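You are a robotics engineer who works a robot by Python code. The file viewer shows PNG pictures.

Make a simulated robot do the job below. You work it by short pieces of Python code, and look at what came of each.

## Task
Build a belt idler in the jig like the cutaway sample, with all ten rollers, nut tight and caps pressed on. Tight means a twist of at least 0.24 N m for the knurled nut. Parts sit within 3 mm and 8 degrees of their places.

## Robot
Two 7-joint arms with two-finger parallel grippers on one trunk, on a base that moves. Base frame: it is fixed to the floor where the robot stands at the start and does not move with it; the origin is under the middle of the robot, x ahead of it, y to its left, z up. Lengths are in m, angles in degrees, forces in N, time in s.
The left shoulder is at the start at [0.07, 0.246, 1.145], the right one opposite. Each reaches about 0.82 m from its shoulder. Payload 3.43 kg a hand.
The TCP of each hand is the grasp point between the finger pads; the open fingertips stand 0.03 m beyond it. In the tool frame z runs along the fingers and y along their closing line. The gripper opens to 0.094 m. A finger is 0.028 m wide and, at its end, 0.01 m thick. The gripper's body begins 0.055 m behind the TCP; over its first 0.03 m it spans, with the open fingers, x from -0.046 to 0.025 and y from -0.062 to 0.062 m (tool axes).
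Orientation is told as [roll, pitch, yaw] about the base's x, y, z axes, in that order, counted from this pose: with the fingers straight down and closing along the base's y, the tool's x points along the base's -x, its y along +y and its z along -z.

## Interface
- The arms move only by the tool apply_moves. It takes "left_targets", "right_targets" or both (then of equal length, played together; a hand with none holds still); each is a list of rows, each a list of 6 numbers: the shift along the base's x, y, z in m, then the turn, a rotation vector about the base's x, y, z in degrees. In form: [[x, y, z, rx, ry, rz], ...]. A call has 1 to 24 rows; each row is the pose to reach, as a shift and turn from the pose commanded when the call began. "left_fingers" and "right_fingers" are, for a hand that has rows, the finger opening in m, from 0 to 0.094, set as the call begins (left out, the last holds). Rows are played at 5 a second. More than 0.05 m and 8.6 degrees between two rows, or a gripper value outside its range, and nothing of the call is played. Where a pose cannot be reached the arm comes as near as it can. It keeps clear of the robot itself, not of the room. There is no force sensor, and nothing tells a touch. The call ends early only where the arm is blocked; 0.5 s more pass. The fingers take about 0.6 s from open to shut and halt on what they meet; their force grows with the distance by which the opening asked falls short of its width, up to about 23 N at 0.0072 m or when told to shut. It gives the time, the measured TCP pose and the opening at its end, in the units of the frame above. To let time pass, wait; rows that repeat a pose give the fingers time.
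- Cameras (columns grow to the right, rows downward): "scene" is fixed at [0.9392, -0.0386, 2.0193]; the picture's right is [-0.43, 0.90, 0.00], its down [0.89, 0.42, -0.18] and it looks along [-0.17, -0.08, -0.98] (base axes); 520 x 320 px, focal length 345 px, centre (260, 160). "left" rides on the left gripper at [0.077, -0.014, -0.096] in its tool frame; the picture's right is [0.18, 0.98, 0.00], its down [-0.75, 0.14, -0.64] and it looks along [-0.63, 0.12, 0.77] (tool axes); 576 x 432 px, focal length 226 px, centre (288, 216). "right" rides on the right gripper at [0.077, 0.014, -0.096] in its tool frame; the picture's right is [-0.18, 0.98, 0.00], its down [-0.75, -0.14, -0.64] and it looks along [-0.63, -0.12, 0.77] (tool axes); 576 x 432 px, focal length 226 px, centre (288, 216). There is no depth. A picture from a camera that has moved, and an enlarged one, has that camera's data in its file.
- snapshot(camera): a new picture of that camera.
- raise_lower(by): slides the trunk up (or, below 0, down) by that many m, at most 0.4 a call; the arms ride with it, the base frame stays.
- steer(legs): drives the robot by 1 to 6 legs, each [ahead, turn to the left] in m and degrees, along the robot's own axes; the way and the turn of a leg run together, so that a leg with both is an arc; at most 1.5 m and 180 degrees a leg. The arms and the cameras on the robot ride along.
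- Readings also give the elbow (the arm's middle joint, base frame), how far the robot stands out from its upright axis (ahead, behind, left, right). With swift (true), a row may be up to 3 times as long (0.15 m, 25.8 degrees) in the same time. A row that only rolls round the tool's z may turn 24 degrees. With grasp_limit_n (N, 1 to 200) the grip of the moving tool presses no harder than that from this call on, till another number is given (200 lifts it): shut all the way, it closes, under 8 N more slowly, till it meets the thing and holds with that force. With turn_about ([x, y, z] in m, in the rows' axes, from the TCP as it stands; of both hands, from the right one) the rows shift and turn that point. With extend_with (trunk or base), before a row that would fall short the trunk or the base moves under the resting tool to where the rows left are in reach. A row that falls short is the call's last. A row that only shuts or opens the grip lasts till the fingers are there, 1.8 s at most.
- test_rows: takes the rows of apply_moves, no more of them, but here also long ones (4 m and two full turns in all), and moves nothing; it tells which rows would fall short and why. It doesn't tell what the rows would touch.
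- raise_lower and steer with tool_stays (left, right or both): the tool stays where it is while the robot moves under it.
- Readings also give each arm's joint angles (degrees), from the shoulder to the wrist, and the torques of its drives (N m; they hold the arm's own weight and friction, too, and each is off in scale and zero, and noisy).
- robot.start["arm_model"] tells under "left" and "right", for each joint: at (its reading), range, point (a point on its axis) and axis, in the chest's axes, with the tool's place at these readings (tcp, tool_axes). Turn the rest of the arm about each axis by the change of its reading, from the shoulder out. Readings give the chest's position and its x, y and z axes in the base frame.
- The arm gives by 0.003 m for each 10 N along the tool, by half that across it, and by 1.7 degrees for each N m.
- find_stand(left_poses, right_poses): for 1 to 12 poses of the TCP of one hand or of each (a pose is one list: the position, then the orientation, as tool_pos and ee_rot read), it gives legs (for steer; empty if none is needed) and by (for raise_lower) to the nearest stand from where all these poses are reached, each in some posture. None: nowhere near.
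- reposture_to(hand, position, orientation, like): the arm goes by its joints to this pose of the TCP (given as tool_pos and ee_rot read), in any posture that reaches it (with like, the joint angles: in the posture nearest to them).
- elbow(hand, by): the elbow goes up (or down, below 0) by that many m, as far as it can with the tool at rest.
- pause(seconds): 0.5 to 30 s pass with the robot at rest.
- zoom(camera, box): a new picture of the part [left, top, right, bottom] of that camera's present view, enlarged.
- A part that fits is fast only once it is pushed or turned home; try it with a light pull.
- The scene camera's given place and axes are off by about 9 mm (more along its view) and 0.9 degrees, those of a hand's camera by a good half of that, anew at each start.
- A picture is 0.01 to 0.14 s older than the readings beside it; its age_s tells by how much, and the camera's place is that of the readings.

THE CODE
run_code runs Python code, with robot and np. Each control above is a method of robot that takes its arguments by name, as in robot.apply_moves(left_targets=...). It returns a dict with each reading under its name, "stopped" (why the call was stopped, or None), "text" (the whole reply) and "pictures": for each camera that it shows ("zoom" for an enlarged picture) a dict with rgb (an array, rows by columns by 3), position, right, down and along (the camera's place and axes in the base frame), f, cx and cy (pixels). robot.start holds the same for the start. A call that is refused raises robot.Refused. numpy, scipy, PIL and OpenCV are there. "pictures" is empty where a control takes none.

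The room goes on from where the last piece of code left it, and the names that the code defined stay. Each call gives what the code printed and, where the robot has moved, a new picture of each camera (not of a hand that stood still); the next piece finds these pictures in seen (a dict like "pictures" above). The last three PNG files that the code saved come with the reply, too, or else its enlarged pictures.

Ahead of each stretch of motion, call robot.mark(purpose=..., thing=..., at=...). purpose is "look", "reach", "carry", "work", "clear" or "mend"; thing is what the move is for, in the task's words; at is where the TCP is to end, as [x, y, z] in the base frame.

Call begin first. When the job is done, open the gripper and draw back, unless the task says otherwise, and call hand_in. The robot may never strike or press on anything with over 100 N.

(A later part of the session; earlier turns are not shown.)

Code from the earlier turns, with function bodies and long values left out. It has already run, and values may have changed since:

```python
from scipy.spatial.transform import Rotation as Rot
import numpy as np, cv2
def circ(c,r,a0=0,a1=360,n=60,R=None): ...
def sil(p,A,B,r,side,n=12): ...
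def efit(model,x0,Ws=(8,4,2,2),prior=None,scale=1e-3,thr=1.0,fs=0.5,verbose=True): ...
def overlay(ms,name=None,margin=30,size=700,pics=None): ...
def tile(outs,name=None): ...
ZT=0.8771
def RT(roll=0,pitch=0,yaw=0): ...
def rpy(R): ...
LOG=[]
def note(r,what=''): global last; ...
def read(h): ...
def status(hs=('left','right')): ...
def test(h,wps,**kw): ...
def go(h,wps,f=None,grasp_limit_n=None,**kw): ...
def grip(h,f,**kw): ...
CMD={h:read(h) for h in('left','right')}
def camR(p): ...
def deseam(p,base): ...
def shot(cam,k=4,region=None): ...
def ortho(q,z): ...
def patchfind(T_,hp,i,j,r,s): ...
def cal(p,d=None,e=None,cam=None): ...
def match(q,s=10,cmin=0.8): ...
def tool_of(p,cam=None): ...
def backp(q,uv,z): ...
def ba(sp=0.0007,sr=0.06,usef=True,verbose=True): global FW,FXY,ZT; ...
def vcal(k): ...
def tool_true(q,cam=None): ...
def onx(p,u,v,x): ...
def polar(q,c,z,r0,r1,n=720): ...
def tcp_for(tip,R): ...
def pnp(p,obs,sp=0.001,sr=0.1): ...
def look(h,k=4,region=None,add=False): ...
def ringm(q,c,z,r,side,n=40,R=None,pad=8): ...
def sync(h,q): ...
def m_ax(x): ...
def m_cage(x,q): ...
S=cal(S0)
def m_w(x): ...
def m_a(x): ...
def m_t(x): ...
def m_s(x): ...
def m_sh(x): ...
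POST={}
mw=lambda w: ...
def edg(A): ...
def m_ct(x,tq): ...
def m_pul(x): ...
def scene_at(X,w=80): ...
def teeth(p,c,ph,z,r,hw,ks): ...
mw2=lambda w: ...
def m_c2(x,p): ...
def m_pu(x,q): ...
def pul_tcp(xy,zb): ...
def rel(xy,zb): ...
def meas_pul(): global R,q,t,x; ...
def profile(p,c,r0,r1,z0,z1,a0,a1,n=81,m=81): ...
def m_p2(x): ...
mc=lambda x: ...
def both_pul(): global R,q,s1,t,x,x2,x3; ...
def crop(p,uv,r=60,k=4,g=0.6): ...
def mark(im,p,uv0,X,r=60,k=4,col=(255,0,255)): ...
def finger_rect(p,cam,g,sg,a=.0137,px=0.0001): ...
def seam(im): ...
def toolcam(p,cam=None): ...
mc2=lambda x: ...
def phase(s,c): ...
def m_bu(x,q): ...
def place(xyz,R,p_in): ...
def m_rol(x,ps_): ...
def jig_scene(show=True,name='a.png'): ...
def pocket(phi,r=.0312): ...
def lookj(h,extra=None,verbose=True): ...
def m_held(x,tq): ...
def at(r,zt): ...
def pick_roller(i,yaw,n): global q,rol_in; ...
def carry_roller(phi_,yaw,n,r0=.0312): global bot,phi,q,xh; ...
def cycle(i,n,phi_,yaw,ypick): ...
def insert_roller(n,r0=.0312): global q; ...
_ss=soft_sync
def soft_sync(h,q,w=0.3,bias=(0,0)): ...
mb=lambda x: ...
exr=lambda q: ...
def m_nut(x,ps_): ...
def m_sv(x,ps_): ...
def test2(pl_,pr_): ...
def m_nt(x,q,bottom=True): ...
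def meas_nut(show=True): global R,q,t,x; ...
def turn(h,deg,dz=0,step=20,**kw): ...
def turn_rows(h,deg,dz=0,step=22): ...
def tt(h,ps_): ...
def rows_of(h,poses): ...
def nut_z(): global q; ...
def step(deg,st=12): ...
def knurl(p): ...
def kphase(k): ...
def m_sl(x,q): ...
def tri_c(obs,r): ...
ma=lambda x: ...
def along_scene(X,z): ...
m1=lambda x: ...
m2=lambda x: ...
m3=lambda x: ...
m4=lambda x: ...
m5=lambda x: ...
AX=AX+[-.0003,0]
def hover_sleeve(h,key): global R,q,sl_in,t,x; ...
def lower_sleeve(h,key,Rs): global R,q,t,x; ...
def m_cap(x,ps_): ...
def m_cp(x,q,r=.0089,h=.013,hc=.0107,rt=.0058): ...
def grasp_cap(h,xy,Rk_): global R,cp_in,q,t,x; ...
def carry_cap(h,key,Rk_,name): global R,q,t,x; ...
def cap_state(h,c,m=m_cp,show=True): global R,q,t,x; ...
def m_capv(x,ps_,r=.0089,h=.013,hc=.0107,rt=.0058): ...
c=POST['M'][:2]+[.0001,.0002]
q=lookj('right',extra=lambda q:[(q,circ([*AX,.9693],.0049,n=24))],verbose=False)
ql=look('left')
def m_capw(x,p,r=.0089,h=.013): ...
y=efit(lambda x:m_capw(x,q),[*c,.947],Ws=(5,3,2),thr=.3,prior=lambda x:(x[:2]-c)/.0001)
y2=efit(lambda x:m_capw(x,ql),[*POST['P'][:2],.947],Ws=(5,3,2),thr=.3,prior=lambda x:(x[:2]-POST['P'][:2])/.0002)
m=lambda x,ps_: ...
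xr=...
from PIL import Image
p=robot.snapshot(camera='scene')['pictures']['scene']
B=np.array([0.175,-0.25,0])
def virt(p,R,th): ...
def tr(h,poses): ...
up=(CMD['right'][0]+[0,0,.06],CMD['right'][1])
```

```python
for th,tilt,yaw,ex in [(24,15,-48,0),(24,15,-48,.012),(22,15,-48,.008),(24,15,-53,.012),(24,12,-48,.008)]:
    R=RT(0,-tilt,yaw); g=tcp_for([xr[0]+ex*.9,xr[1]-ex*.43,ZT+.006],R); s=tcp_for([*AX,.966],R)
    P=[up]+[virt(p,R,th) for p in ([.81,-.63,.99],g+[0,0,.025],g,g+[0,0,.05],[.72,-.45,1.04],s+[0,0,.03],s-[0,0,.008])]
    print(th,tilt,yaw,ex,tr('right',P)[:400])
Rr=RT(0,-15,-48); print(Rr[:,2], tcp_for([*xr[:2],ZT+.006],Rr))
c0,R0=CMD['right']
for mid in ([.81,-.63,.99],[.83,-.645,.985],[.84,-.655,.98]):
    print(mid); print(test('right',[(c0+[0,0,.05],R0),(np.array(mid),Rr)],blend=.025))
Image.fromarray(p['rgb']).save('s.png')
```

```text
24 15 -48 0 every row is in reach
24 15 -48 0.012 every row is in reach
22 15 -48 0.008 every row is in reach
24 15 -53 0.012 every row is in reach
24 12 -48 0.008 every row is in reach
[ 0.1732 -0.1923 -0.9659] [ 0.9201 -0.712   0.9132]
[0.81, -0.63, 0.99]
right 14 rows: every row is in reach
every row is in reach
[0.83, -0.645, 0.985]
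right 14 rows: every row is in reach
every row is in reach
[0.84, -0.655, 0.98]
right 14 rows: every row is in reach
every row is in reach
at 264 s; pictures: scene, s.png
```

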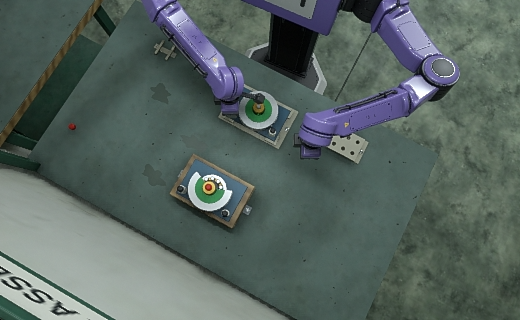

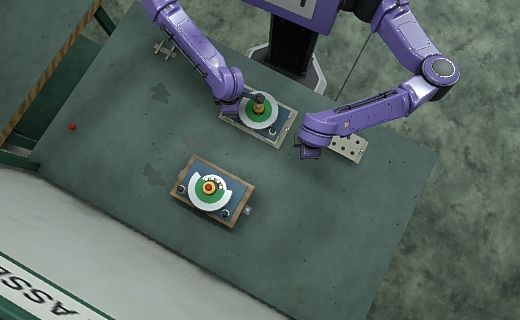

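```python
Rr=RT(0,-13,-48); mid=np.array([.825,-.645,.985])
robot.mark(purpose='reach',thing='red cap',at=[0.921,-0.713,0.935])
r=go('right',[(c0+[0,0,.05],R0),(mid,Rr)],blend=.025)
status(['right'])
if r['stopped'] is None:
    r=robot.steer(legs=[[0,24]],tool_stays='right'); note(r); print(r['stopped']); print(r['text'][:600])
    status()
q=look('right'); t,R=tool_true(q); print(t,rpy(R))
Image.fromarray(q['rgb']).resize((1152,864)).save('a.png')
```

```text
right pos [ 0.8208 -0.6463  0.9851] rot [0.1, -12.9, -47.8] gap 0.0341 | read-cmd mm [-4.2 -1.3  0.1] deg [ 0.14 -0.01  0.22]
   q [118.8, 43.0, 44.6, 67.3, 83.1, 84.2, -139.1] tq [16.21, -4.3, 6.12, -3.99, -0.25, -0.15, -0.02] elbow [0.4675, -0.6705, 1.2314]
   clock 267.6 chest [0.1748, -0.2505, 1.1416] base [0.1749, -0.249, 1.8]
None
clock: 272.0
left_tool_pos: [0.5297, 0.1897, 1.031]
left_ee_rot: [0.2, 0.1, -41.2]
left_finger_gap: 0.0323
left_joint angles: [108.4, 53.6, 80.3, 100.0, -41.0, -114.1, 16.7]
left_joint torques: [13.71, -2.01, 10.05, -2.23, 0.08, 0.09, -0.02]
left_elbow: [0.2061, 0.2764, 1.1987]
right_tool_pos: [0.8196, -0.6473, 0.9853]
right_ee_rot: [0.4, -12.6, -48.0]
right_finger_gap: 0.0341
right_joint angles: [161.4, 102.7, 34.8, 91.2, 22.5, 124.7, -158.9]
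right_joint torques: [7.6, -14.29, 7.48, 1.63, -0.34, -0.01, -0.1]
right_elbow: [0.4757, -0.6955, 1.0872]
trunk travel left (down, up): [-0.719, 0.121]

left pos [0.5297 0.1897 1.031 ] rot [0.2, 0.1, -41.2] gap 0.0323 | read-cmd mm [-150.3  179.7    1. ] deg [ 0.2 -0.1 23.8]
   q [108.4, 53.6, 80.3, 100.0, -41.0, -114.1, 16.7] tq [13.71, -2.01, 10.05, -2.23, 0.08, 0.09, -0.02] elbow [0.2061, 0.2764, 1.1987]
right pos [ 0.8196 -0.6473  0.9853] rot [0.4, -12.6, -48.0] gap 0.0341 | read-cmd mm [-5.4 -2.3  0.3] deg [ 0.56 -0.02  0.09]
   q [161.4, 102.7, 34.8, 91.2, 22.5, 124.7, -158.9] tq [7.6, -14.29, 7.48, 1.63, -0.34, -0.01, -0.1] elbow [0.4757, -0.6955, 1.0872]
   clock 272.0 chest [0.1755, -0.251, 1.138] base [0.1737, -0.2509, 25.6]
right specks 17 med 0.12 e [ 0.3   0.62 -2.14 -0.05 -0.03 -0.  ] sd [0.18 0.27 0.12 0.06 0.03 0.03]
   tool [ 0.8214 -0.6468  0.9839] [  0.3  -12.69 -48.04] minus cmd [-3.65 -1.83 -1.07] [ 0.42 -0.01  0.02]
[ 0.8214 -0.6468  0.9839] [  0.2978 -12.6924 -48.0417]
at 272 s; pictures: scene, right, left, a.png
```

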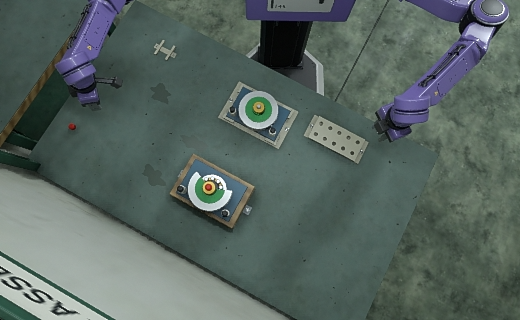

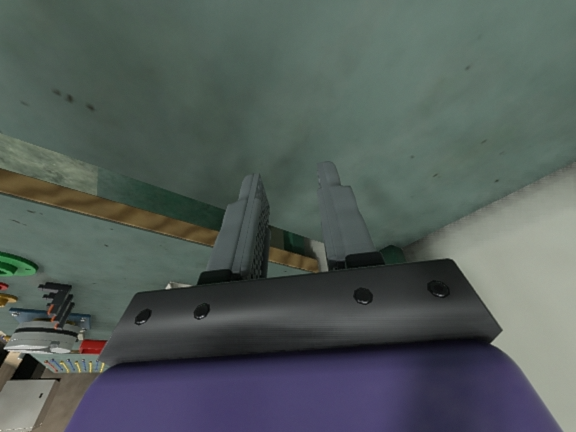

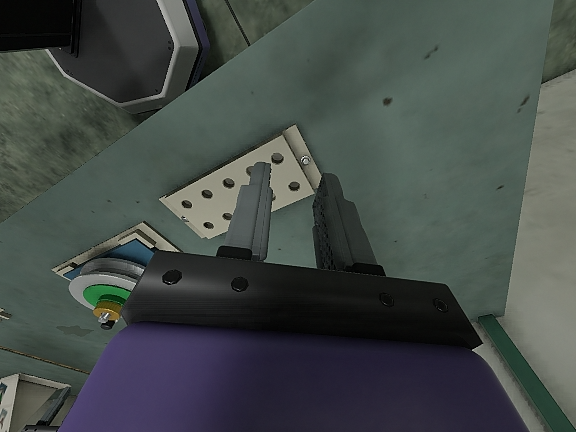

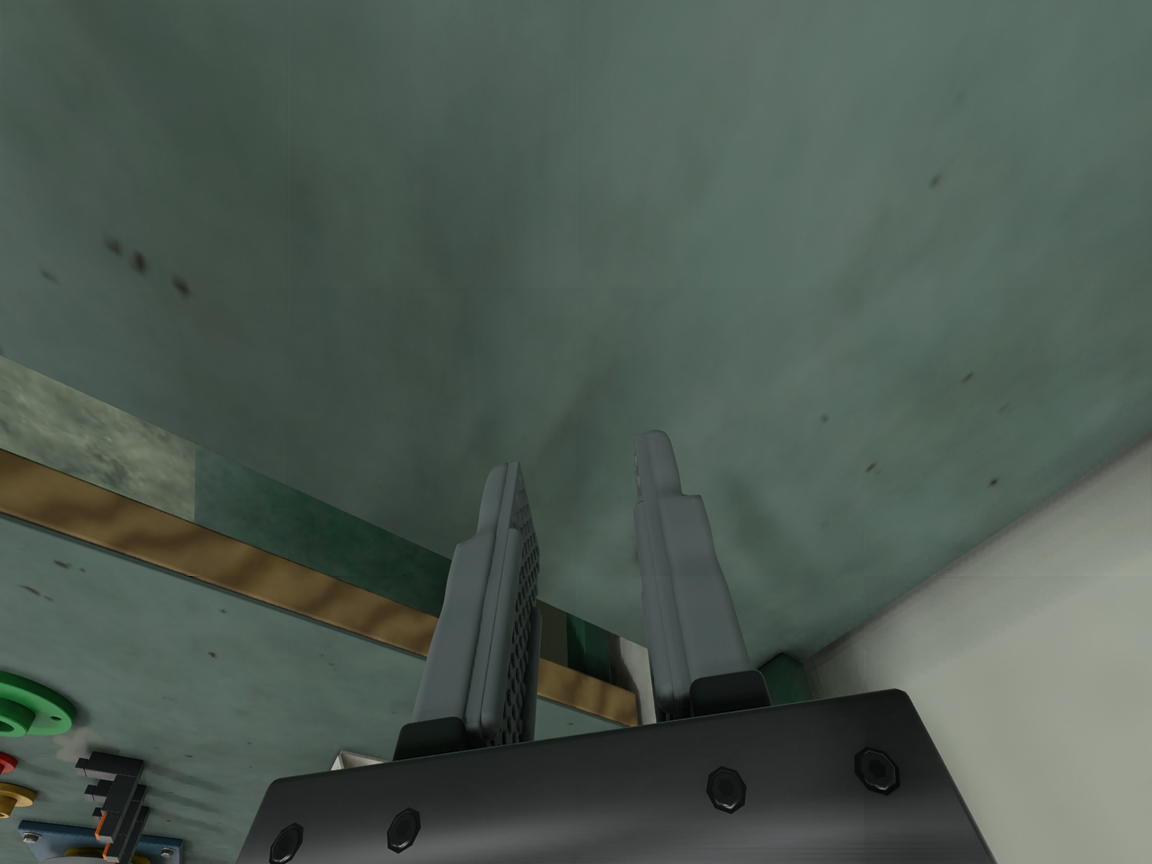

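```python
sync('right',q)
ql=look('left'); sync('left',ql)
g=tcp_for([*xr[:2],ZT+.006],Rr); s=tcp_for([*AX,.966],Rr)
print(g,s)
print(tr('right',[(np.array(p_),Rr) for p_ in (g+[0,0,.025],g,g+[.008,-.004,0],g+[0,0,.05],[.72,-.45,1.04],s+[0,0,.03],s-[0,0,.008])]))
print(test('right',[(g+[-.012,.01,.036],Rr),(g+[0,0,.022],Rr)],blend=.02))
print([ (j['range']) for j in robot.start['arm_model']['right']['joints']] if 'joints' in robot.start['arm_model']['right'] else robot.start['arm_model']['right'])
Image.fromarray(p['rgb']).save('s.png')
```

```text
left specks 41 med 0.11 e [ 0.37  0.46 -0.86  0.05  0.1   0.02] sd [0.09 0.06 0.09 0.01 0.02 0.01]
   tool [0.532  0.1906 1.0297] [  0.23   0.04 -41.17] minus cmd [-148.04  180.63   -0.25] [ 0.17 -0.16 23.83]
[ 0.9208 -0.7128  0.9134] [ 0.6044 -0.1739  0.9952]
every row is in reach
right 5 rows: every row is in reach
every row is in reach
{'at': [150.0, 40.51, 61.82, 108.49, 98.2, 112.53, -159.47], 'range': [[-66.0, 170.0], [-23.0, 147.0], [-147.0, 147.0], [2.0, 144.0], [-164.0, 164.0], [-164.0, 164.0], [-172.0, 172.0]], 'point': [[0.0699, -0.1771, 0.0001], [0.0699, -0.2463, 0.0001], [0.1029, -0.3027, 0.0573], [0.2005, -0.4145, 0.1984], [0.2754, -0.3364, 0.2234], [0.398, -0.1449, 0.2319], [0.398, -0.1449, 0.1769]], 'axis': [[0.0, -1.0, 0.0], [0.8661, 0.0, -0.4999], [0.3801, -0.6496, 0.6585], [-0.61, 0.3591, 0.7064], [0.5388, 0.8416, 0.0375], [-0.3038, 0.8111, -0.4998], [-0.0001, 0.0004, -1.0]], 'slides': [False, False, False, False, False, False, False], 'tcp': [0.398, -0.1449, 0.0419], 'tool_axes': [[-1.0, -0.0001, 0.0001], [-0.0001, 1.0, 0.0004], [-0.0001, 0.0004, -1.0]]}
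at 272 s; pictures: scene, s.png
```

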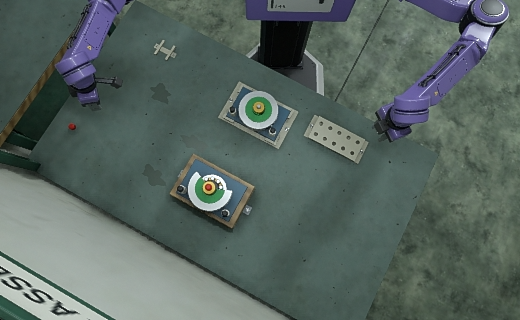

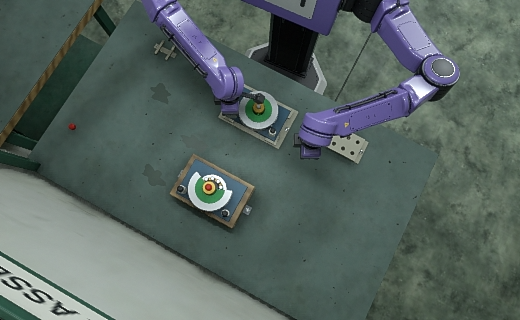

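```python
r=go('right',[(g+[-.014,.011,.034],Rr),(g+[0,0,.021],Rr)],blend=.02)
status(['right'])
q=look('right'); t,R=tool_true(q)
def m_rt(x,p):  # x: x,y,r,hc,h,rt
    c=np.array([x[0],x[1],ZT]); w=p['position']-c; a=np.degrees(np.arctan2(w[1],w[0]))
    return [(p,circ(c+[0,0,.0004],x[2],a-60,a+60,24))]+[(p,sil(p,[*x[:2],ZT+.002],[*x[:2],ZT+.011],x[2],sd,8)) for sd in(-1,1)]+[(p,circ(c+[0,0,x[4]],x[5],a+140,a+220,16))]
x0=[*xr[:2],.0096,.013,.0167,.0057]
overlay(m_rt(x0,q),'a.png',120,800)
Image.fromarray(q['rgb']).resize((1152,864)).save('b.png')
```

```text
right pos [ 0.9192 -0.7146  0.9356] rot [0.0, -13.0, -48.1] gap 0.0341 | read-cmd mm [-1.6 -1.8  1.2] deg [ 0.  -0.  -0.1]
   q [121.4, 68.3, 31.4, 47.1, 86.1, 80.7, -156.8] tq [11.23, -9.08, 5.0, -3.55, -0.08, -0.16, 0.0] elbow [0.5612, -0.6292, 1.1801]
   clock 273.5 chest [0.175, -0.2505, 1.138] base [0.1737, -0.2509, 25.6]
right specks 6 med 0.18 e [ 0.6   0.76 -1.26  0.05  0.12 -0.04] sd [0.34 0.34 0.2  0.11 0.1  0.06]
   tool [ 0.92   -0.7138  0.934 ] [  0.11 -12.82 -48.08] minus cmd [-0.82 -0.97 -0.49] [ 0.21  0.04 -0.06]
at 274 s; pictures: scene, right, a.png, b.png
```

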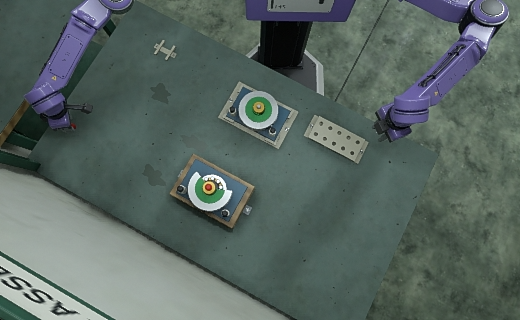

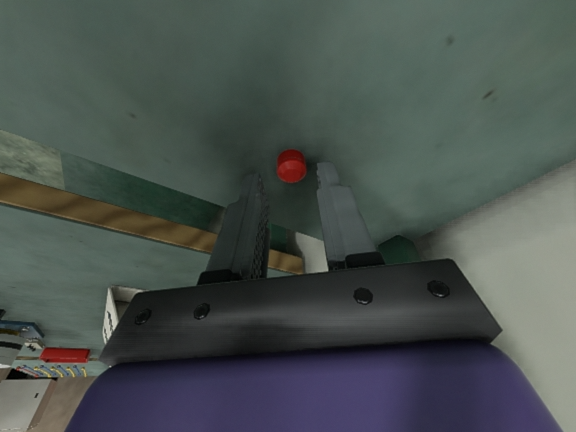

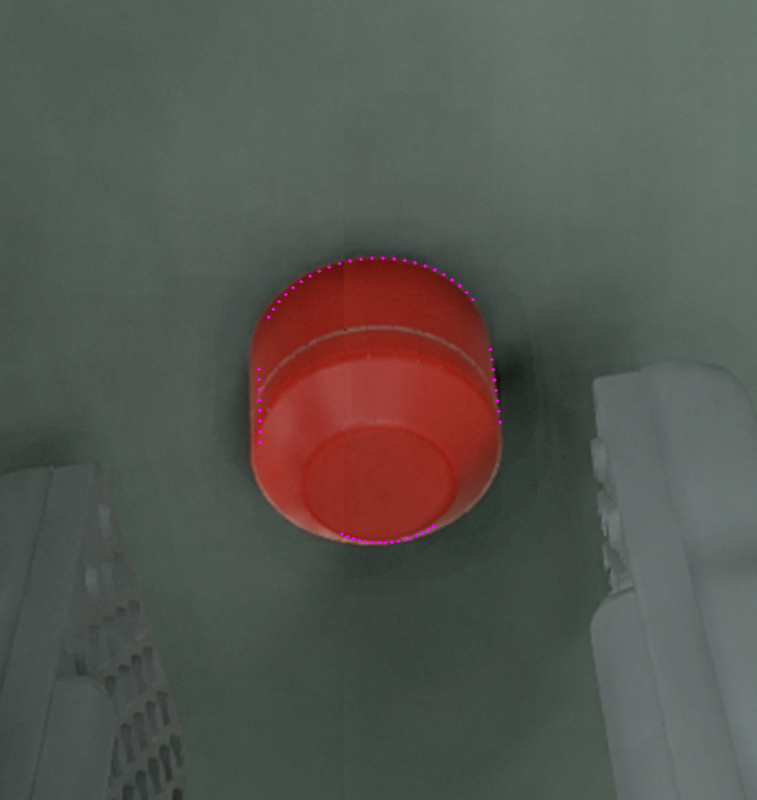

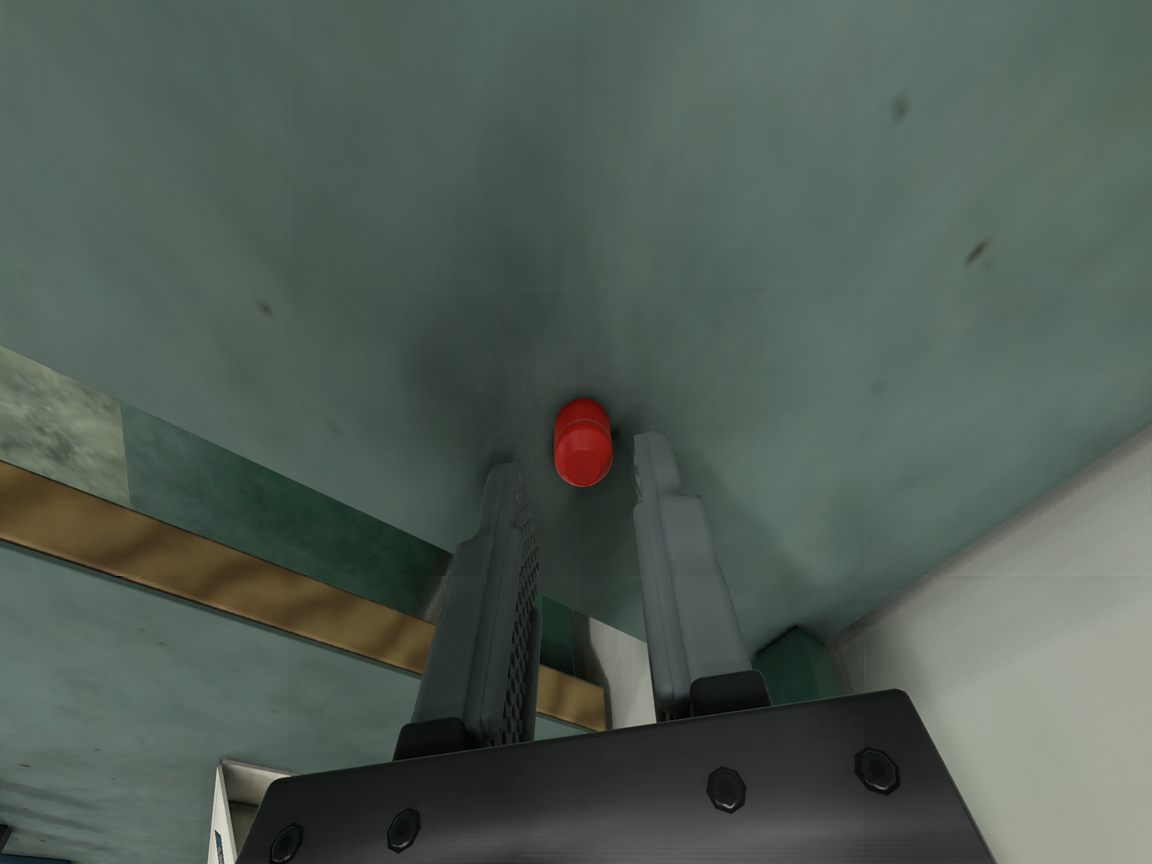

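```python
def m_rt(x,p):  # x: x,y,r,hc,h,rt
    c=np.array([x[0],x[1],ZT]); w=p['position']-c; a=np.degrees(np.arctan2(w[1],w[0]))
    return [(p,circ(c+[0,0,.0004],x[2],a-70,a+70,30))]+[(p,sil(p,[*x[:2],ZT+.002],[*x[:2],ZT+.010],x[2],sd,8)) for sd in(-1,1)]+[(p,circ(c+[0,0,x[4]],x[5],a-100,a+100,30)),(p,circ(c+[0,0,x[3]],x[2],a+100,a+145,12)),(p,circ(c+[0,0,x[3]],x[2],a-145,a-100,12)),(p,circ(c+[0,0,x[3]],x[2],a-50,a+50,20))]
x0=np.array([*xr[:2],.0098,.012,.0167,.0057])
xq=efit(lambda x:m_rt(x,q),x0,Ws=(6,3,2),thr=.3,prior=lambda x:(x-x0)/np.array([.002,.002,.0005,.002,.002,.001]))
print(xq, 'in tool', R.T@(np.array([*xq[:2],ZT])-t))
overlay(m_rt(xq,q),'a.png',60,800)
```

```text
fit n/inl/med: 30/30/0.0 8/0/-1.2 8/5/0.9 30/23/-0.1 12/11/-0.7 12/12/-0.2 20/20/-0.2
[ 0.9251 -0.7182  0.0098  0.0126  0.016   0.0062] in tool [0.0058 0.0007 0.0559]
at 274 s; pictures: a.png
```

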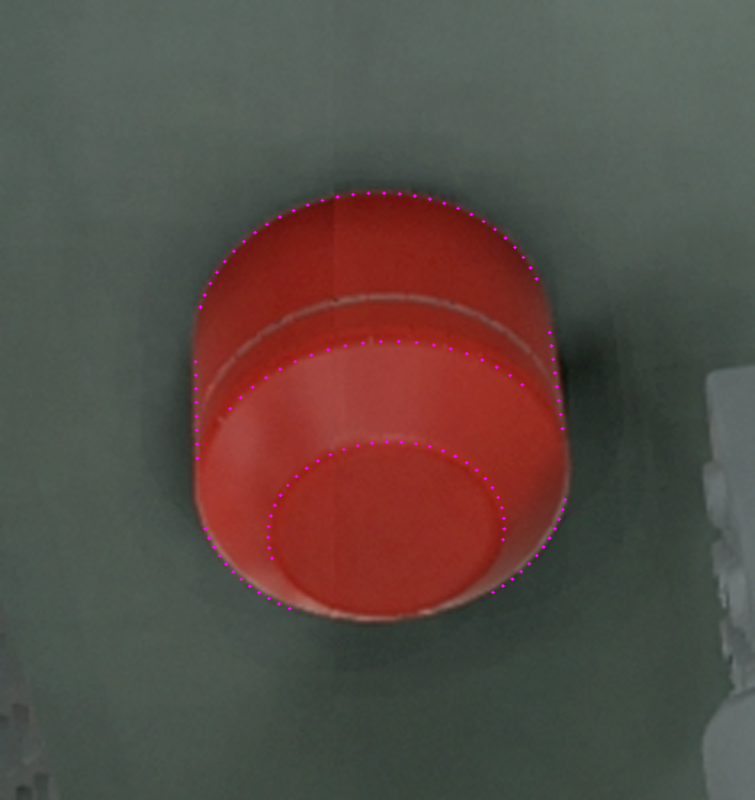

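```python
_ss('right',q,.7,(0,0))
g=tcp_for([*xq[:2],ZT+.0052],Rr)
robot.mark(purpose='reach',thing='red cap',at=[float(v) for v in g])
r=go('right',[(g,Rr)],acc=.008); status(['right'])
q=look('right'); t,R=tool_true(q); tip=t+.03*R[:,2]
print('tip - cap',(tip-[*xq[:2],ZT])*1e3, 'cap in tool',R.T@(np.array([*xq[:2],ZT])-t))
overlay(m_rt(xq,q),'a.png',150,700)
```

```text
right pos [ 0.9192 -0.7144  0.9146] rot [0.0, -13.0, -48.1] gap 0.0341 | read-cmd mm [-1.4 -1.2  2. ] deg [-0.  -0.  -0.1]
   q [116.9, 67.8, 32.8, 45.8, 88.9, 77.6, -156.1] tq [11.41, -8.41, 4.92, -4.18, -0.19, -0.14, 0.01] elbow [0.5687, -0.6252, 1.1743]
   clock 274.6 chest [0.1751, -0.2505, 1.138] base [0.1737, -0.2509, 25.6]
right specks 6 med 0.08 e [ 0.52  0.03 -0.09  0.01  0.06  0.01] sd [0.23 0.26 0.15 0.09 0.06 0.06]
   tool [ 0.9215 -0.7142  0.9145] [  0.08 -12.92 -48.14] minus cmd [ 0.9  -0.99  1.87] [ 0.11 -0.01 -0.12]
tip - cap [ 0.8952 -0.938   7.0631] cap in tool [ 0.0028 -0.0001  0.0366]
at 275 s; pictures: scene, right, a.png
```

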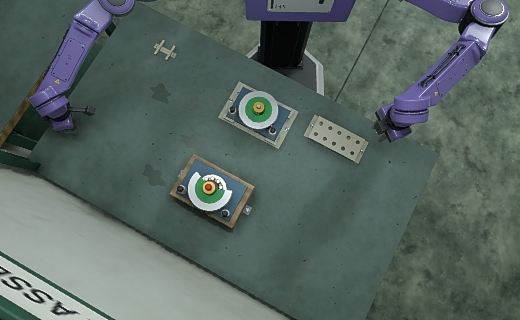

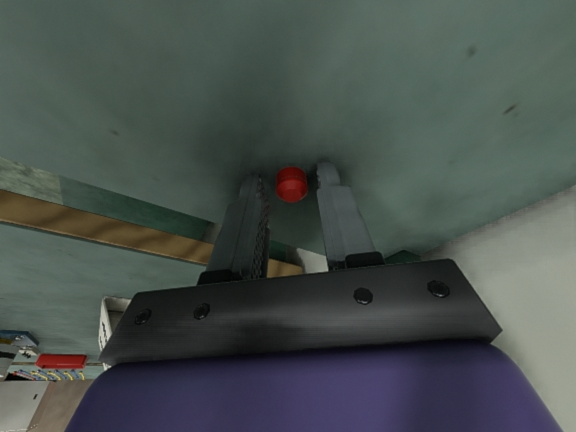

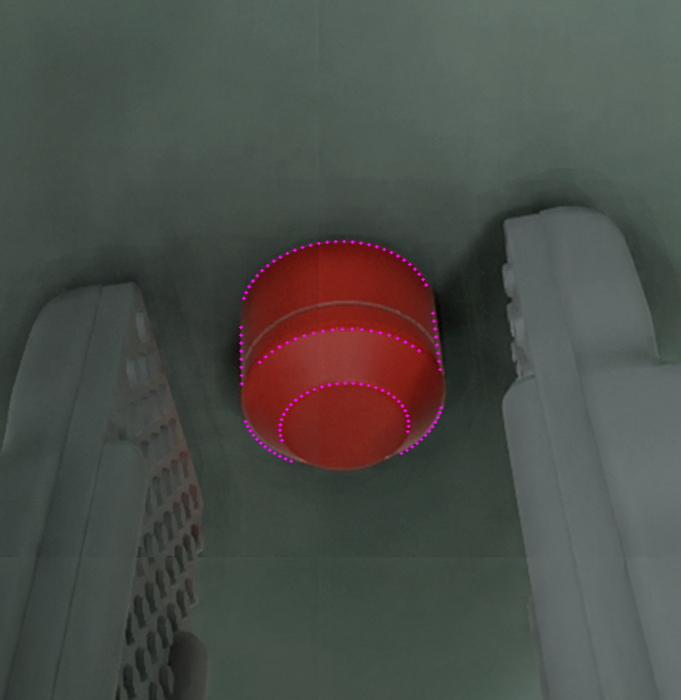

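```python
r=go('right',[(g-[0,0,.0018],Rr)],acc=.008)
r=grip('right',0.0,grasp_limit_n=200); status(['right'])
q=look('right'); t,R=tool_true(q); tip=t+.03*R[:,2]
RC=dict(r=.0099,h=.016,hc=.0125,rt=.0061)
def m_rc(x,q,r=.0099,h=.016,hc=.0125,rt=.0061):
    Rk=Rot.from_rotvec([x[3],x[4],0]).as_matrix(); c=x[:3]; up=Rk[:,2]; w=Rk.T@(q['position']-c); a=np.degrees(np.arctan2(w[1],w[0]))
    return [(q,circ(c+.0004*up,r,a-50,a+50,24,Rk)),(q,circ(c+hc*up,r,a+125,a+150,8,Rk)),(q,circ(c+hc*up,r,a-150,a-125,8,Rk)),(q,circ(c+hc*up,r,a-45,a+45,20,Rk)),(q,circ(c+h*up,rt,a-80,a+80,24,Rk))]
c0=np.array([*xq[:2],ZT])
x=efit(lambda x:m_rc(x,q),[*c0,0,0],Ws=(8,4,2),thr=.3,prior=lambda x:np.r_[x[3:]/.01,(x[:2]-c0[:2])/.002,(x[2]-ZT)/.0002])
cp_in=R.T@(x[:3]-t); print(x[:3],np.degrees(x[3:]),'cp_in',cp_in,'tip over table',tip[2]-ZT)
up_in=R.T@np.array([0,0,1.])
overlay(m_rc(x,q),'a.png',150,700)
```

```text
right pos [ 0.9192 -0.7143  0.9133] rot [0.0, -13.0, -48.1] gap 0.0192 | read-cmd mm [-1.4 -1.1  2.5] deg [-0.  -0.  -0.1]
   q [116.8, 68.0, 32.8, 46.3, 88.8, 77.3, -155.8] tq [10.8, -8.2, 4.91, -3.87, -0.07, -0.22, -0.08] elbow [0.5668, -0.6276, 1.1706]
   clock 276.0 chest [0.1752, -0.2505, 1.138] base [0.1737, -0.251, 25.6]
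right specks 6 med 0.16 e [ 0.56 -0.4  -1.12  0.04 -0.02 -0.09] sd [0.25 0.29 0.17 0.1  0.06 0.07]
   tool [ 0.9207 -0.7141  0.9116] [  0.18 -12.9  -48.06] minus cmd [ 0.15 -0.91  0.78] [ 0.2  -0.06 -0.02]
  fit n/inl/med: 24/24/0.0 8/6/-0.1 8/4/-0.2 20/13/-0.1 24/9/0.2
[ 0.925  -0.7187  0.8782] [0.3281 0.5372] cp_in [ 0.0013 -0.0001  0.034 ] tip over table 0.004167121374380911
at 276 s; pictures: scene, right, a.png
```

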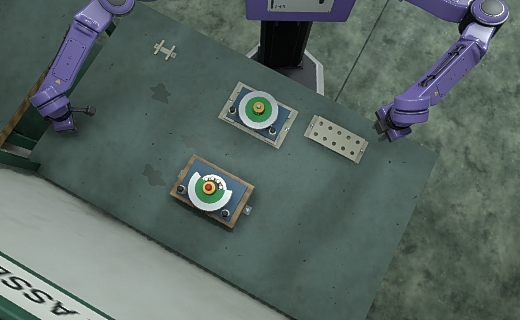

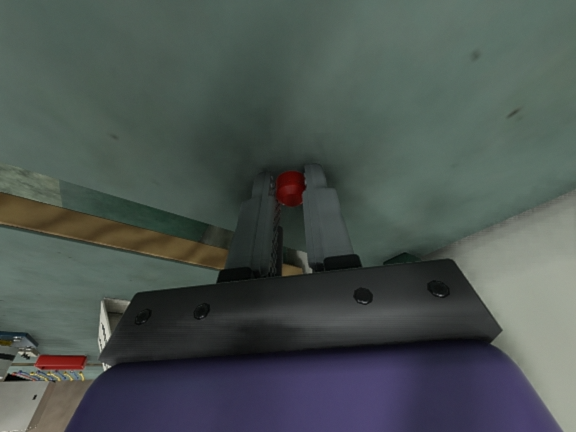

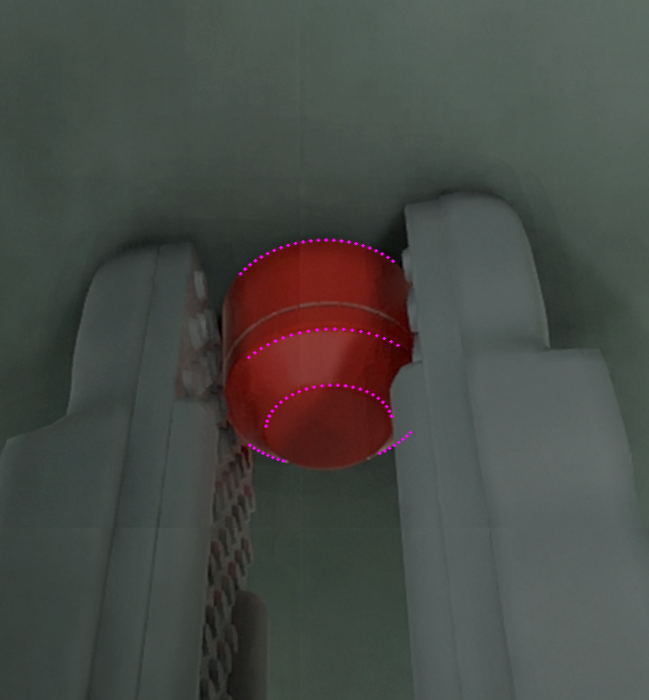

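```python
# depth along the view ray: take the mean of the speck fit and of the reading
cam_in=R.T@(q['position']-t); ray=(cp_in-cam_in)/np.linalg.norm(cp_in-cam_in)
cp_in=cp_in+ray*(0.0007/(ray@-up_in)); print(cp_in)
sync('right',q); c0,R0=CMD['right']
hov=place([*AX,.9693+.007],Rr,cp_in)
wps=[(c0+[0,0,.045],Rr),(np.array([.78,-.50,1.035]),Rr),(hov+[.01,-.018,.025],Rr),(hov,Rr)]
test('right',wps,blend=.03)
robot.mark(purpose='carry',thing='red cap',at=[float(v) for v in hov])
r=go('right',wps,blend=.03); status(['right'])
q=lookj('right',extra=lambda q:[(q,circ([*AX,.9693],.0049,n=24))]); t,R=tool_true(q); c0=t+R@cp_in
x=efit(lambda x:m_rc(x,q),[*c0,0,0],Ws=(8,4,2),thr=.3,prior=lambda x:np.r_[x[3:]/.02,(x[:2]-c0[:2])/.0005,(x[2]-c0[2])/.0005])
print('cap bottom',x[:3],np.round(np.degrees(x[3:]),2),'in tool',R.T@(x[:3]-t),'off',np.round((x[:2]-AX)*1e3,2))
overlay(m_rc(x,q)+[(q,circ([*AX,.9693],.0049,n=24)),(q,circ([*AX,.959],.006,n=24))],'a.png',150,800)
```

```text
[ 0.0008 -0.0001  0.0348]
right 19 rows: every row is in reach
right pos [ 0.602  -0.1732  1.0118] rot [-0.5, -13.3, -48.0] gap 0.0193 | read-cmd mm [-2.3  0.4  1.4] deg [-0.55  0.16 -0.11]
   q [122.2, 32.6, 67.5, 115.3, 72.9, 105.9, -64.5] tq [12.63, -0.53, 7.06, -3.44, -0.18, 0.06, 0.05] elbow [0.6013, -0.4663, 1.2676]
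   clock 280.3 chest [0.1745, -0.2508, 1.1387] base [0.1737, -0.251, 25.6]
  fit n/inl/med: 10/6/0.2
right specks 25 med 0.10 edges moved it [-0.05 -0.01 -0.02] | tool [ 0.6045 -0.1714  1.0115] [ -0.42 -13.44 -47.97] minus cmd [0.18 2.22 1.1 ]
  fit n/inl/med: 24/24/-0.2 8/8/-0.2 5/3/-1.0 20/13/0.3 23/13/-0.4
cap bottom [ 0.6091 -0.1772  0.9772] [-0.17  1.01] in tool [ 0.0008 -0.0002  0.035 ] off [0.17 1.72]
at 280 s; pictures: scene, right, a.png
```

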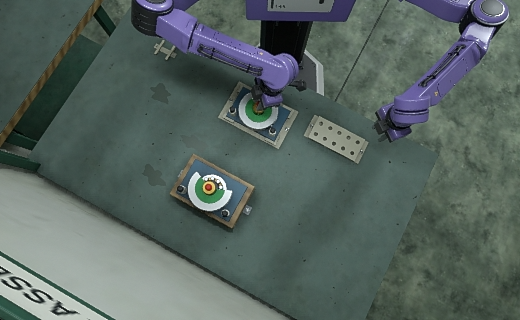

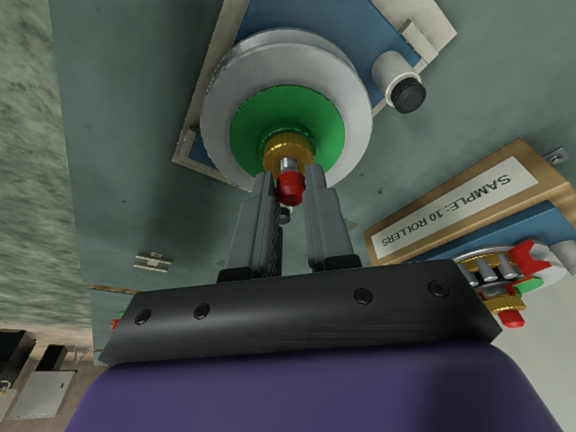

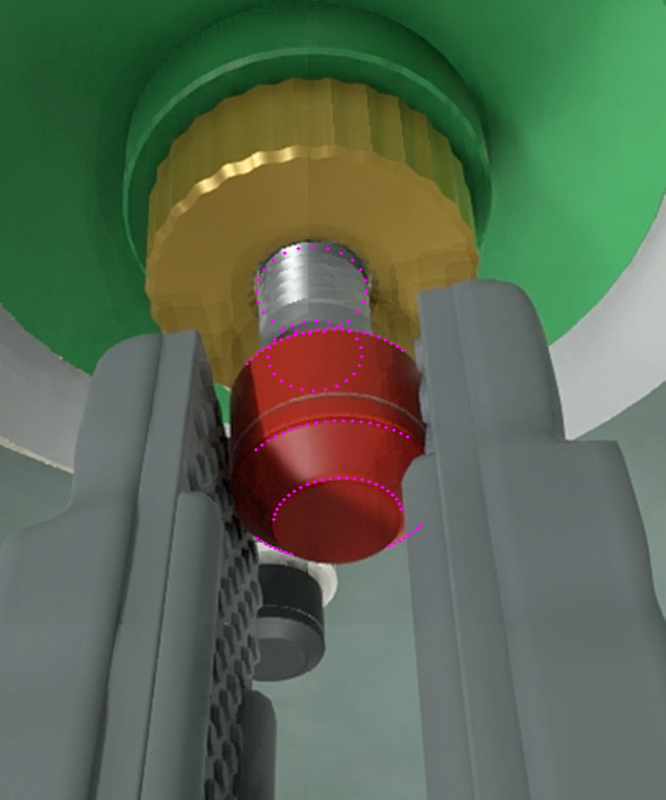

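```python
def left_zoom(X,w=60):
    global ql
    sn=robot.snapshot(camera='left')['pictures']['left']
    d=np.array(X)-np.array(sn['position']); u=sn['cx']+sn['f']*(d@sn['right'])/(d@sn['along']); v=sn['cy']+sn['f']*(d@sn['down'])/(d@sn['along'])
    h=w*.75; z=robot.zoom(camera='left',box=[u-w/2,v-h/2,u+w/2,v+h/2])['pictures']['zoom']; return z
zl=left_zoom([*AX,.972],72)
print(zl['rgb'].shape, zl['f'], zl['position'])
Image.fromarray(zl['rgb']).resize((1152,864),Image.LANCZOS).save('b.png')
sc=scene_at([*AX,.972],60); Image.fromarray(sc['rgb']).resize((1040,640),Image.LANCZOS).save('c.png')
ql=look('left'); print(ql['rgb'].shape)
```

```text
(432, 576, 3) 1809.6 [0.4638 0.2301 1.1279]
left specks 35 med 0.18 e [ 0.66  0.72 -0.95  0.04  0.09  0.01] sd [0.1  0.07 0.1  0.01 0.02 0.01]
   tool [0.5323 0.1907 1.0298] [  0.26   0.01 -41.21] minus cmd [0.32 0.11 0.05] [ 0.   -0.04 -0.04]
(1296, 2304, 3)
at 280 s; pictures: b.png, c.png
```

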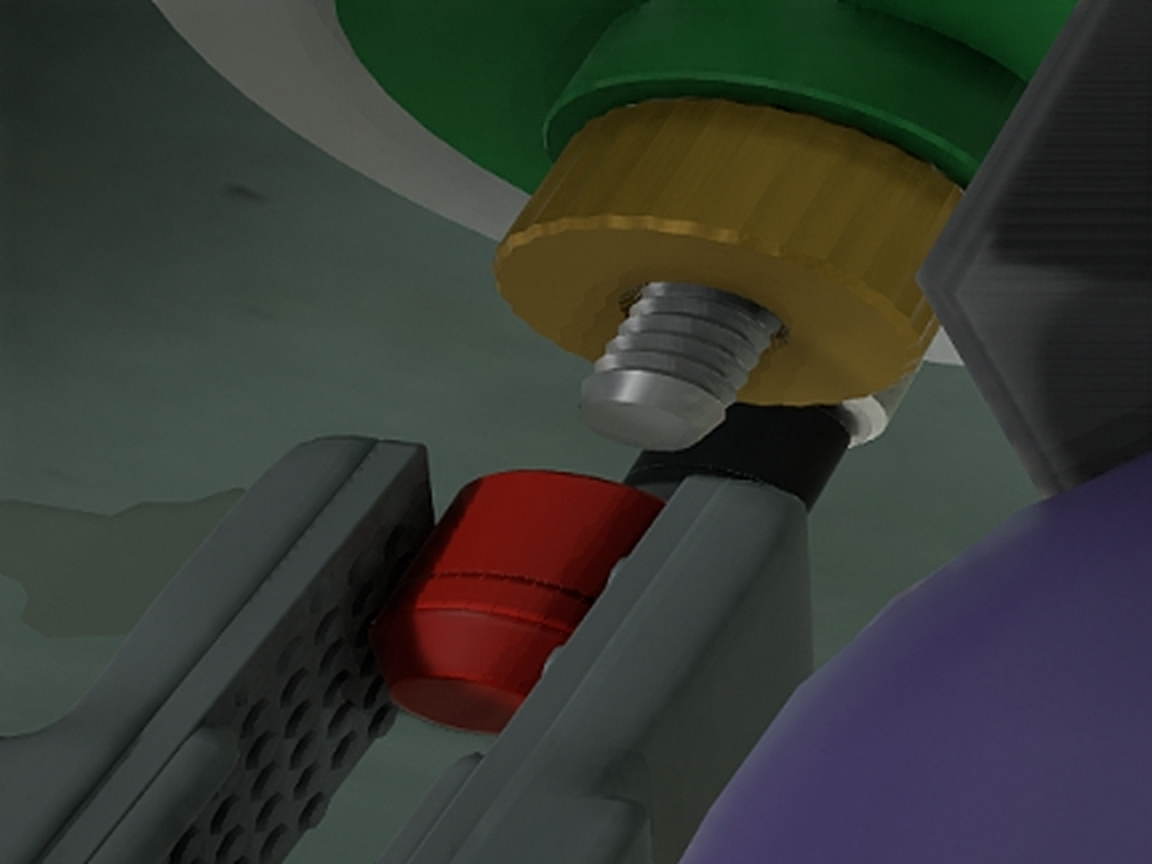

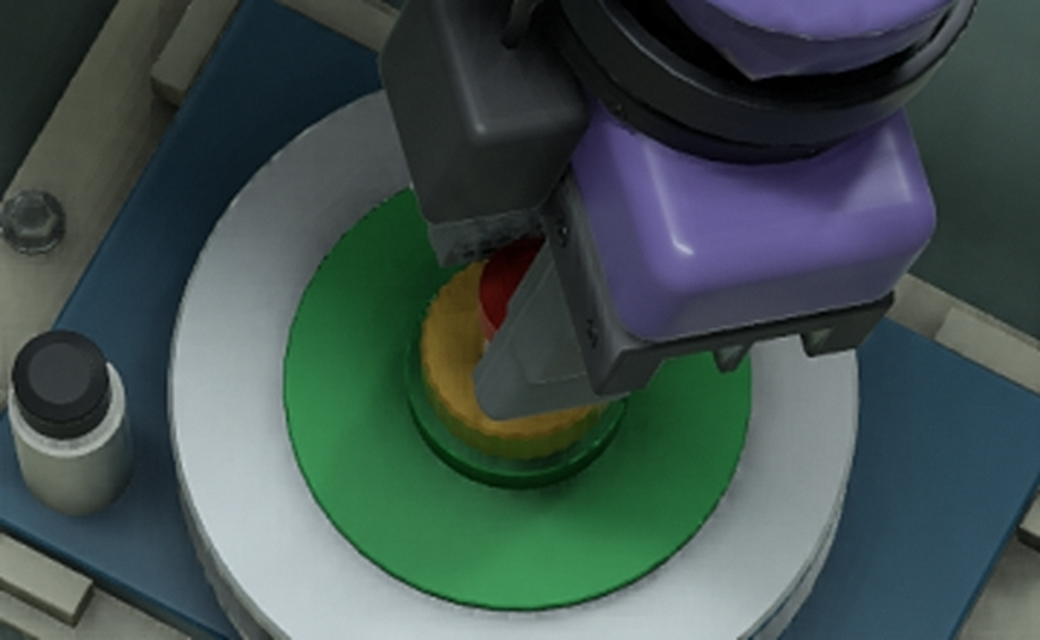

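```python
def lz(X,w=72):
    z=left_zoom(X,w); p=dict(z); p['cam']='left'
    for k in('position','right','down','along'): p[k]=np.array(ql[k])
    # keep the calibrated focal length / centre of the whole picture
    sn=robot.snapshot(camera='left')['pictures']['left']; k=z['f']/sn['f']; kq=ql['rgb'].shape[1]/576
    p['f']=ql['f']/kq*k; p['cx']=z['cx']+(ql['cx']/kq-sn['cx'])*k; p['cy']=z['cy']+(ql['cy']/kq-sn['cy'])*k
    return p
pl=lz([*AX,.972]); print(pl['f'],zl['f'],pl['cx'],zl['cx'],pl['cy'],zl['cy'], list(ql.keys()))
def ang(p,c): w=p['position']-np.array(c); return np.degrees(np.arctan2(w[1],w[0]))
def m_st(d,p):
    p2=dict(p,cx=p['cx']+d[0],cy=p['cy']+d[1]); a=ang(p,[*AX,.96])
    return [(p2,circ([*AX,.9693],.0049,a+110,a+250,20)),(p2,sil(p2,[*AX,.9668],[*AX,.9675],.006,1,3)),(p2,sil(p2,[*AX,.9668],[*AX,.9675],.006,-1,3))]
overlay(m_st([0,0],pl)+m_rc(x,pl)+[(pl,circ([*AX,.959],.018,n=60))],'a.png',40,1000)
```

```text
1809.6 1809.6 1807.2 1807.2 -630.4 -630.4 ['position', 'right', 'down', 'along', 'f', 'cx', 'cy', 'age_s', 'rgb', 'cam', 'raw', 'e', 'H', 'obs']
at 280 s; pictures: a.png
```

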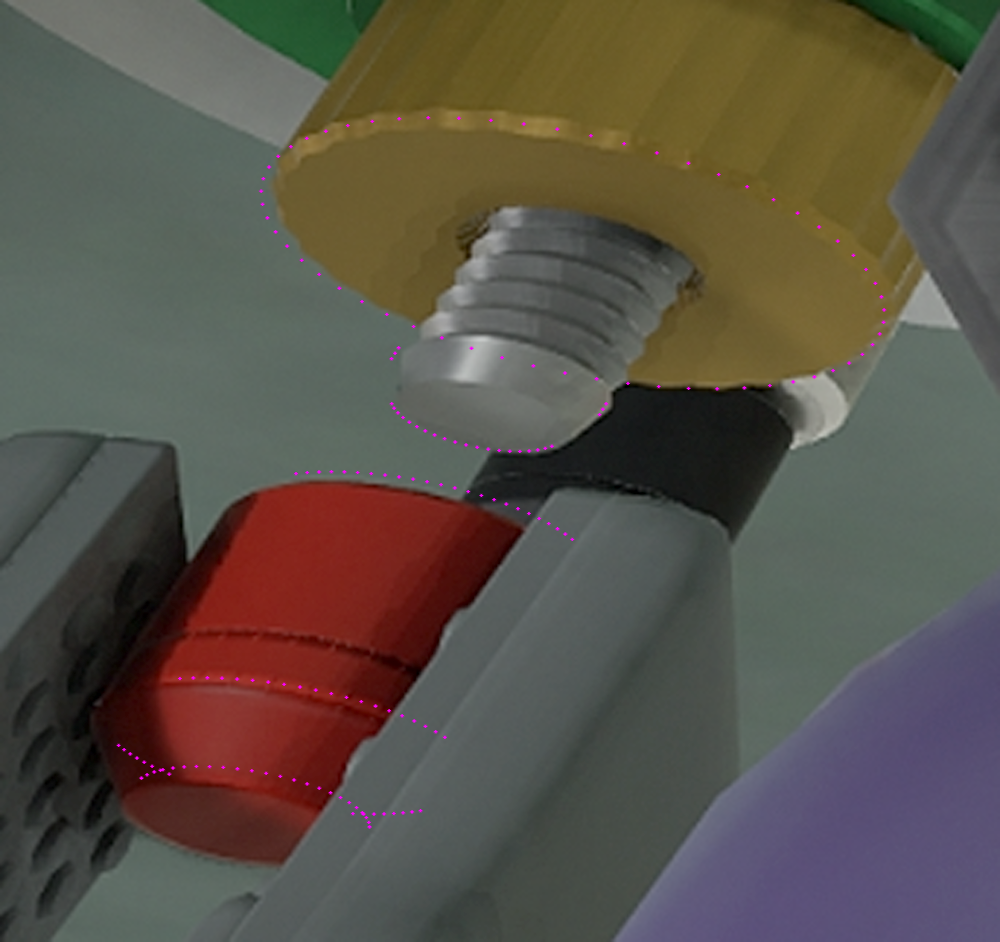

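```python
def m_rl(x,p,r=.0099,h=.016,hc=.0125,rt=.0061):
    Rk=Rot.from_rotvec([x[3],x[4],0]).as_matrix(); c=x[:3]; up=Rk[:,2]; w=Rk.T@(p['position']-c); a=np.degrees(np.arctan2(w[1],w[0]))
    L=[(p,circ(c+.0004*up,r,a-55,a+5,16,Rk)),(p,circ(c+h*up,rt,a-170,a-110,14,Rk))]
    for sd in(-1,1):
        s_=sil(p,c+.002*up,c+.009*up,r,sd,8)
        if s_[:,0].mean()>c[0]: L.append((p,s_))
    return L
def m_nut(d,p):
    p2=dict(p,cx=p['cx']+d[0],cy=p['cy']+d[1]); a=ang(p,[*AX,.96])
    return [(p2,circ([*AX,.9693],.0049,a+110,a+250,20)),(p2,circ([*AX,.959],d[2],a-160,a-80,20)),(p2,circ([*AX,.959],d[2],a+100,a+150,14))]
d=efit(lambda d:m_nut(d,pl),[0,0,.0177],Ws=(5,3,2),thr=.3,prior=lambda d:np.r_[d[:2]/5,(d[2]-.0177)/.001]); print(d)
pl2=dict(pl,cx=pl['cx']+d[0],cy=pl['cy']+d[1])
x1=efit(lambda x:m_rc(x,q)+m_rl(x,pl2),x,Ws=(6,4,2),thr=.3,prior=lambda y:np.r_[(y[3:]-x[3:])/.01,(y[:3]-x[:3])/.002])
print('cap bottom',x1[:3],np.round(np.degrees(x1[3:]),2),'in tool',R.T@(x1[:3]-t),'off',np.round((x1[:2]-AX)*1e3,2))
overlay(m_nut(d,pl)+m_rl(x1,pl2),'a.png',40,800); overlay(m_rc(x1,q),'b.png',60,600)
```

```text
fit n/inl/med: 20/20/-0.1 20/16/0.1 14/14/-0.0
[1.9973 0.738  0.0174]
Traceback (most recent call last):
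  File "code113", line 14, in <module>
    x1=efit(lambda x:m_rc(x,q)+m_rl(x,pl2),x,Ws=(6,4,2),thr=.3,prior=lambda y:np.r_[(y[3:]-x[3:])/.01,(y[:3]-x[:3])/.002])
  File "code113", line 14, in <lambda>
    x1=efit(lambda x:m_rc(x,q)+m_rl(x,pl2),x,Ws=(6,4,2),thr=.3,prior=lambda y:np.r_[(y[3:]-x[3:])/.01,(y[:3]-x[:3])/.002])
                               ~~~~^^^^^^^
  File "code113", line 7, in m_rl
    if s_[:,0].mean()>c[0]: L.append((p,s_))
       ~~^^^^^
TypeError: tuple indices must be integers or slices, not tuple
at 280 s; pictures: none, as the robot has not moved
```

```python
def m_rl(x,p,r=.0099,h=.016,hc=.0125,rt=.0061):
    Rk=Rot.from_rotvec([x[3],x[4],0]).as_matrix(); c=x[:3]; up=Rk[:,2]; w=Rk.T@(p['position']-c); a=np.degrees(np.arctan2(w[1],w[0]))
    return [(p,circ(c+.0004*up,r,a-55,a+5,16,Rk)),(p,circ(c+h*up,rt,a-170,a-110,14,Rk)),(p,sil(p,c+.002*up,c+.009*up,r,SD,8))]
SD=1
if np.asarray(sil(pl2,x[:3],x[:3]+[0,0,.01],.01,1,4)[0])[:,0].mean()<x[0]: SD=-1
x1=efit(lambda x:m_rc(x,q)+m_rl(x,pl2),x,Ws=(6,4,2),thr=.3,prior=lambda y:np.r_[(y[3:]-x[3:])/.01,(y[:3]-x[:3])/.002])
print('cap bottom',x1[:3],np.round(np.degrees(x1[3:]),2),'in tool',R.T@(x1[:3]-t),'off',np.round((x1[:2]-AX)*1e3,2))
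overlay(m_nut(d,pl)+m_rl(x1,pl2),'a.png',40,800); overlay(m_rc(x1,q),'b.png',60,600)
```

```text
fit n/inl/med: 24/24/-0.3 8/0/-1.5 3/1/-1.2 20/13/0.4 24/21/-0.1 13/10/-0.4 9/6/0.3 7/4/-1.0
cap bottom [ 0.6086 -0.1765  0.9782] [-0.45  0.69] in tool [ 0.0014 -0.0001  0.0339] off [-0.26  2.42]
at 280 s; pictures: a.png, b.png
```

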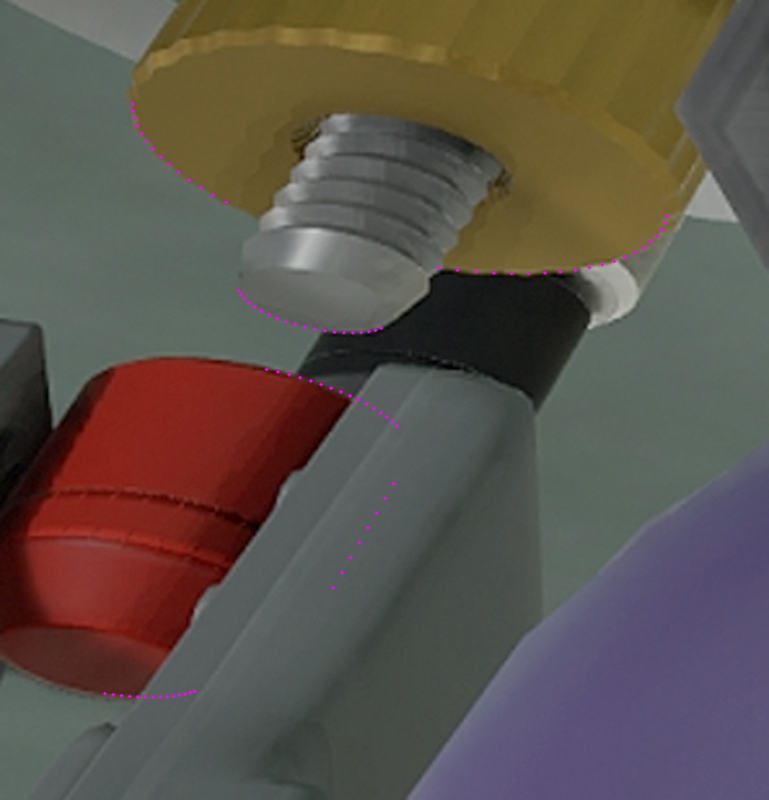

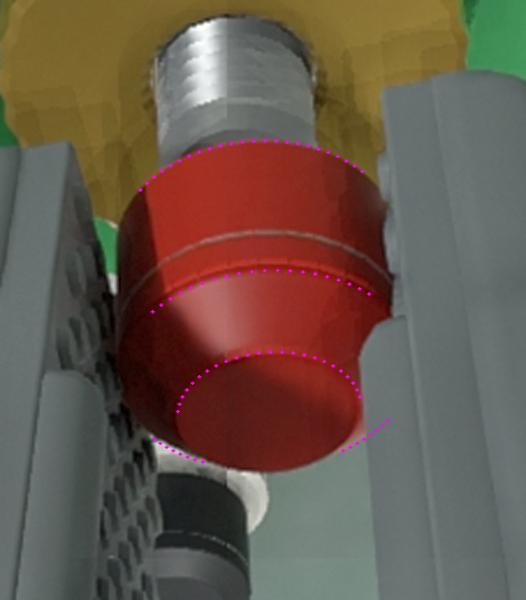

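```python
SD=-SD
def m_rl(x,p,r=.0099,h=.016,hc=.0125,rt=.0061):
    Rk=Rot.from_rotvec([x[3],x[4],0]).as_matrix(); c=x[:3]; up=Rk[:,2]; w=Rk.T@(p['position']-c); a=np.degrees(np.arctan2(w[1],w[0]))
    return [(p,circ(c+.0004*up,r,a-10,a+65,16,Rk)),(p,circ(c+h*up,rt,a+100,a+175,14,Rk)),(p,sil(p,c+.002*up,c+.009*up,r,SD,8))]
x1=efit(lambda x:m_rc(x,q)+m_rl(x,pl2),x1,Ws=(6,4,2),thr=.3,prior=lambda y:np.r_[(y[3:]-x[3:])/.01,(y[:3]-x[:3])/.002])
print('cap bottom',x1[:3],np.round(np.degrees(x1[3:]),2),'in tool',R.T@(x1[:3]-t),'off',np.round((x1[:2]-AX)*1e3,2))
overlay(m_nut(d,pl)+m_rl(x1,pl2),'a.png',40,800)
```

```text
fit n/inl/med: 24/24/-0.3 8/0/-1.9 4/2/-0.9 20/13/0.2 24/19/-0.2 16/16/0.4 14/13/0.2 8/2/1.5
cap bottom [ 0.6085 -0.1766  0.9782] [-0.84  1.1 ] in tool [ 0.0014 -0.0003  0.0339] off [-0.41  2.28]
at 280 s; pictures: a.png
```

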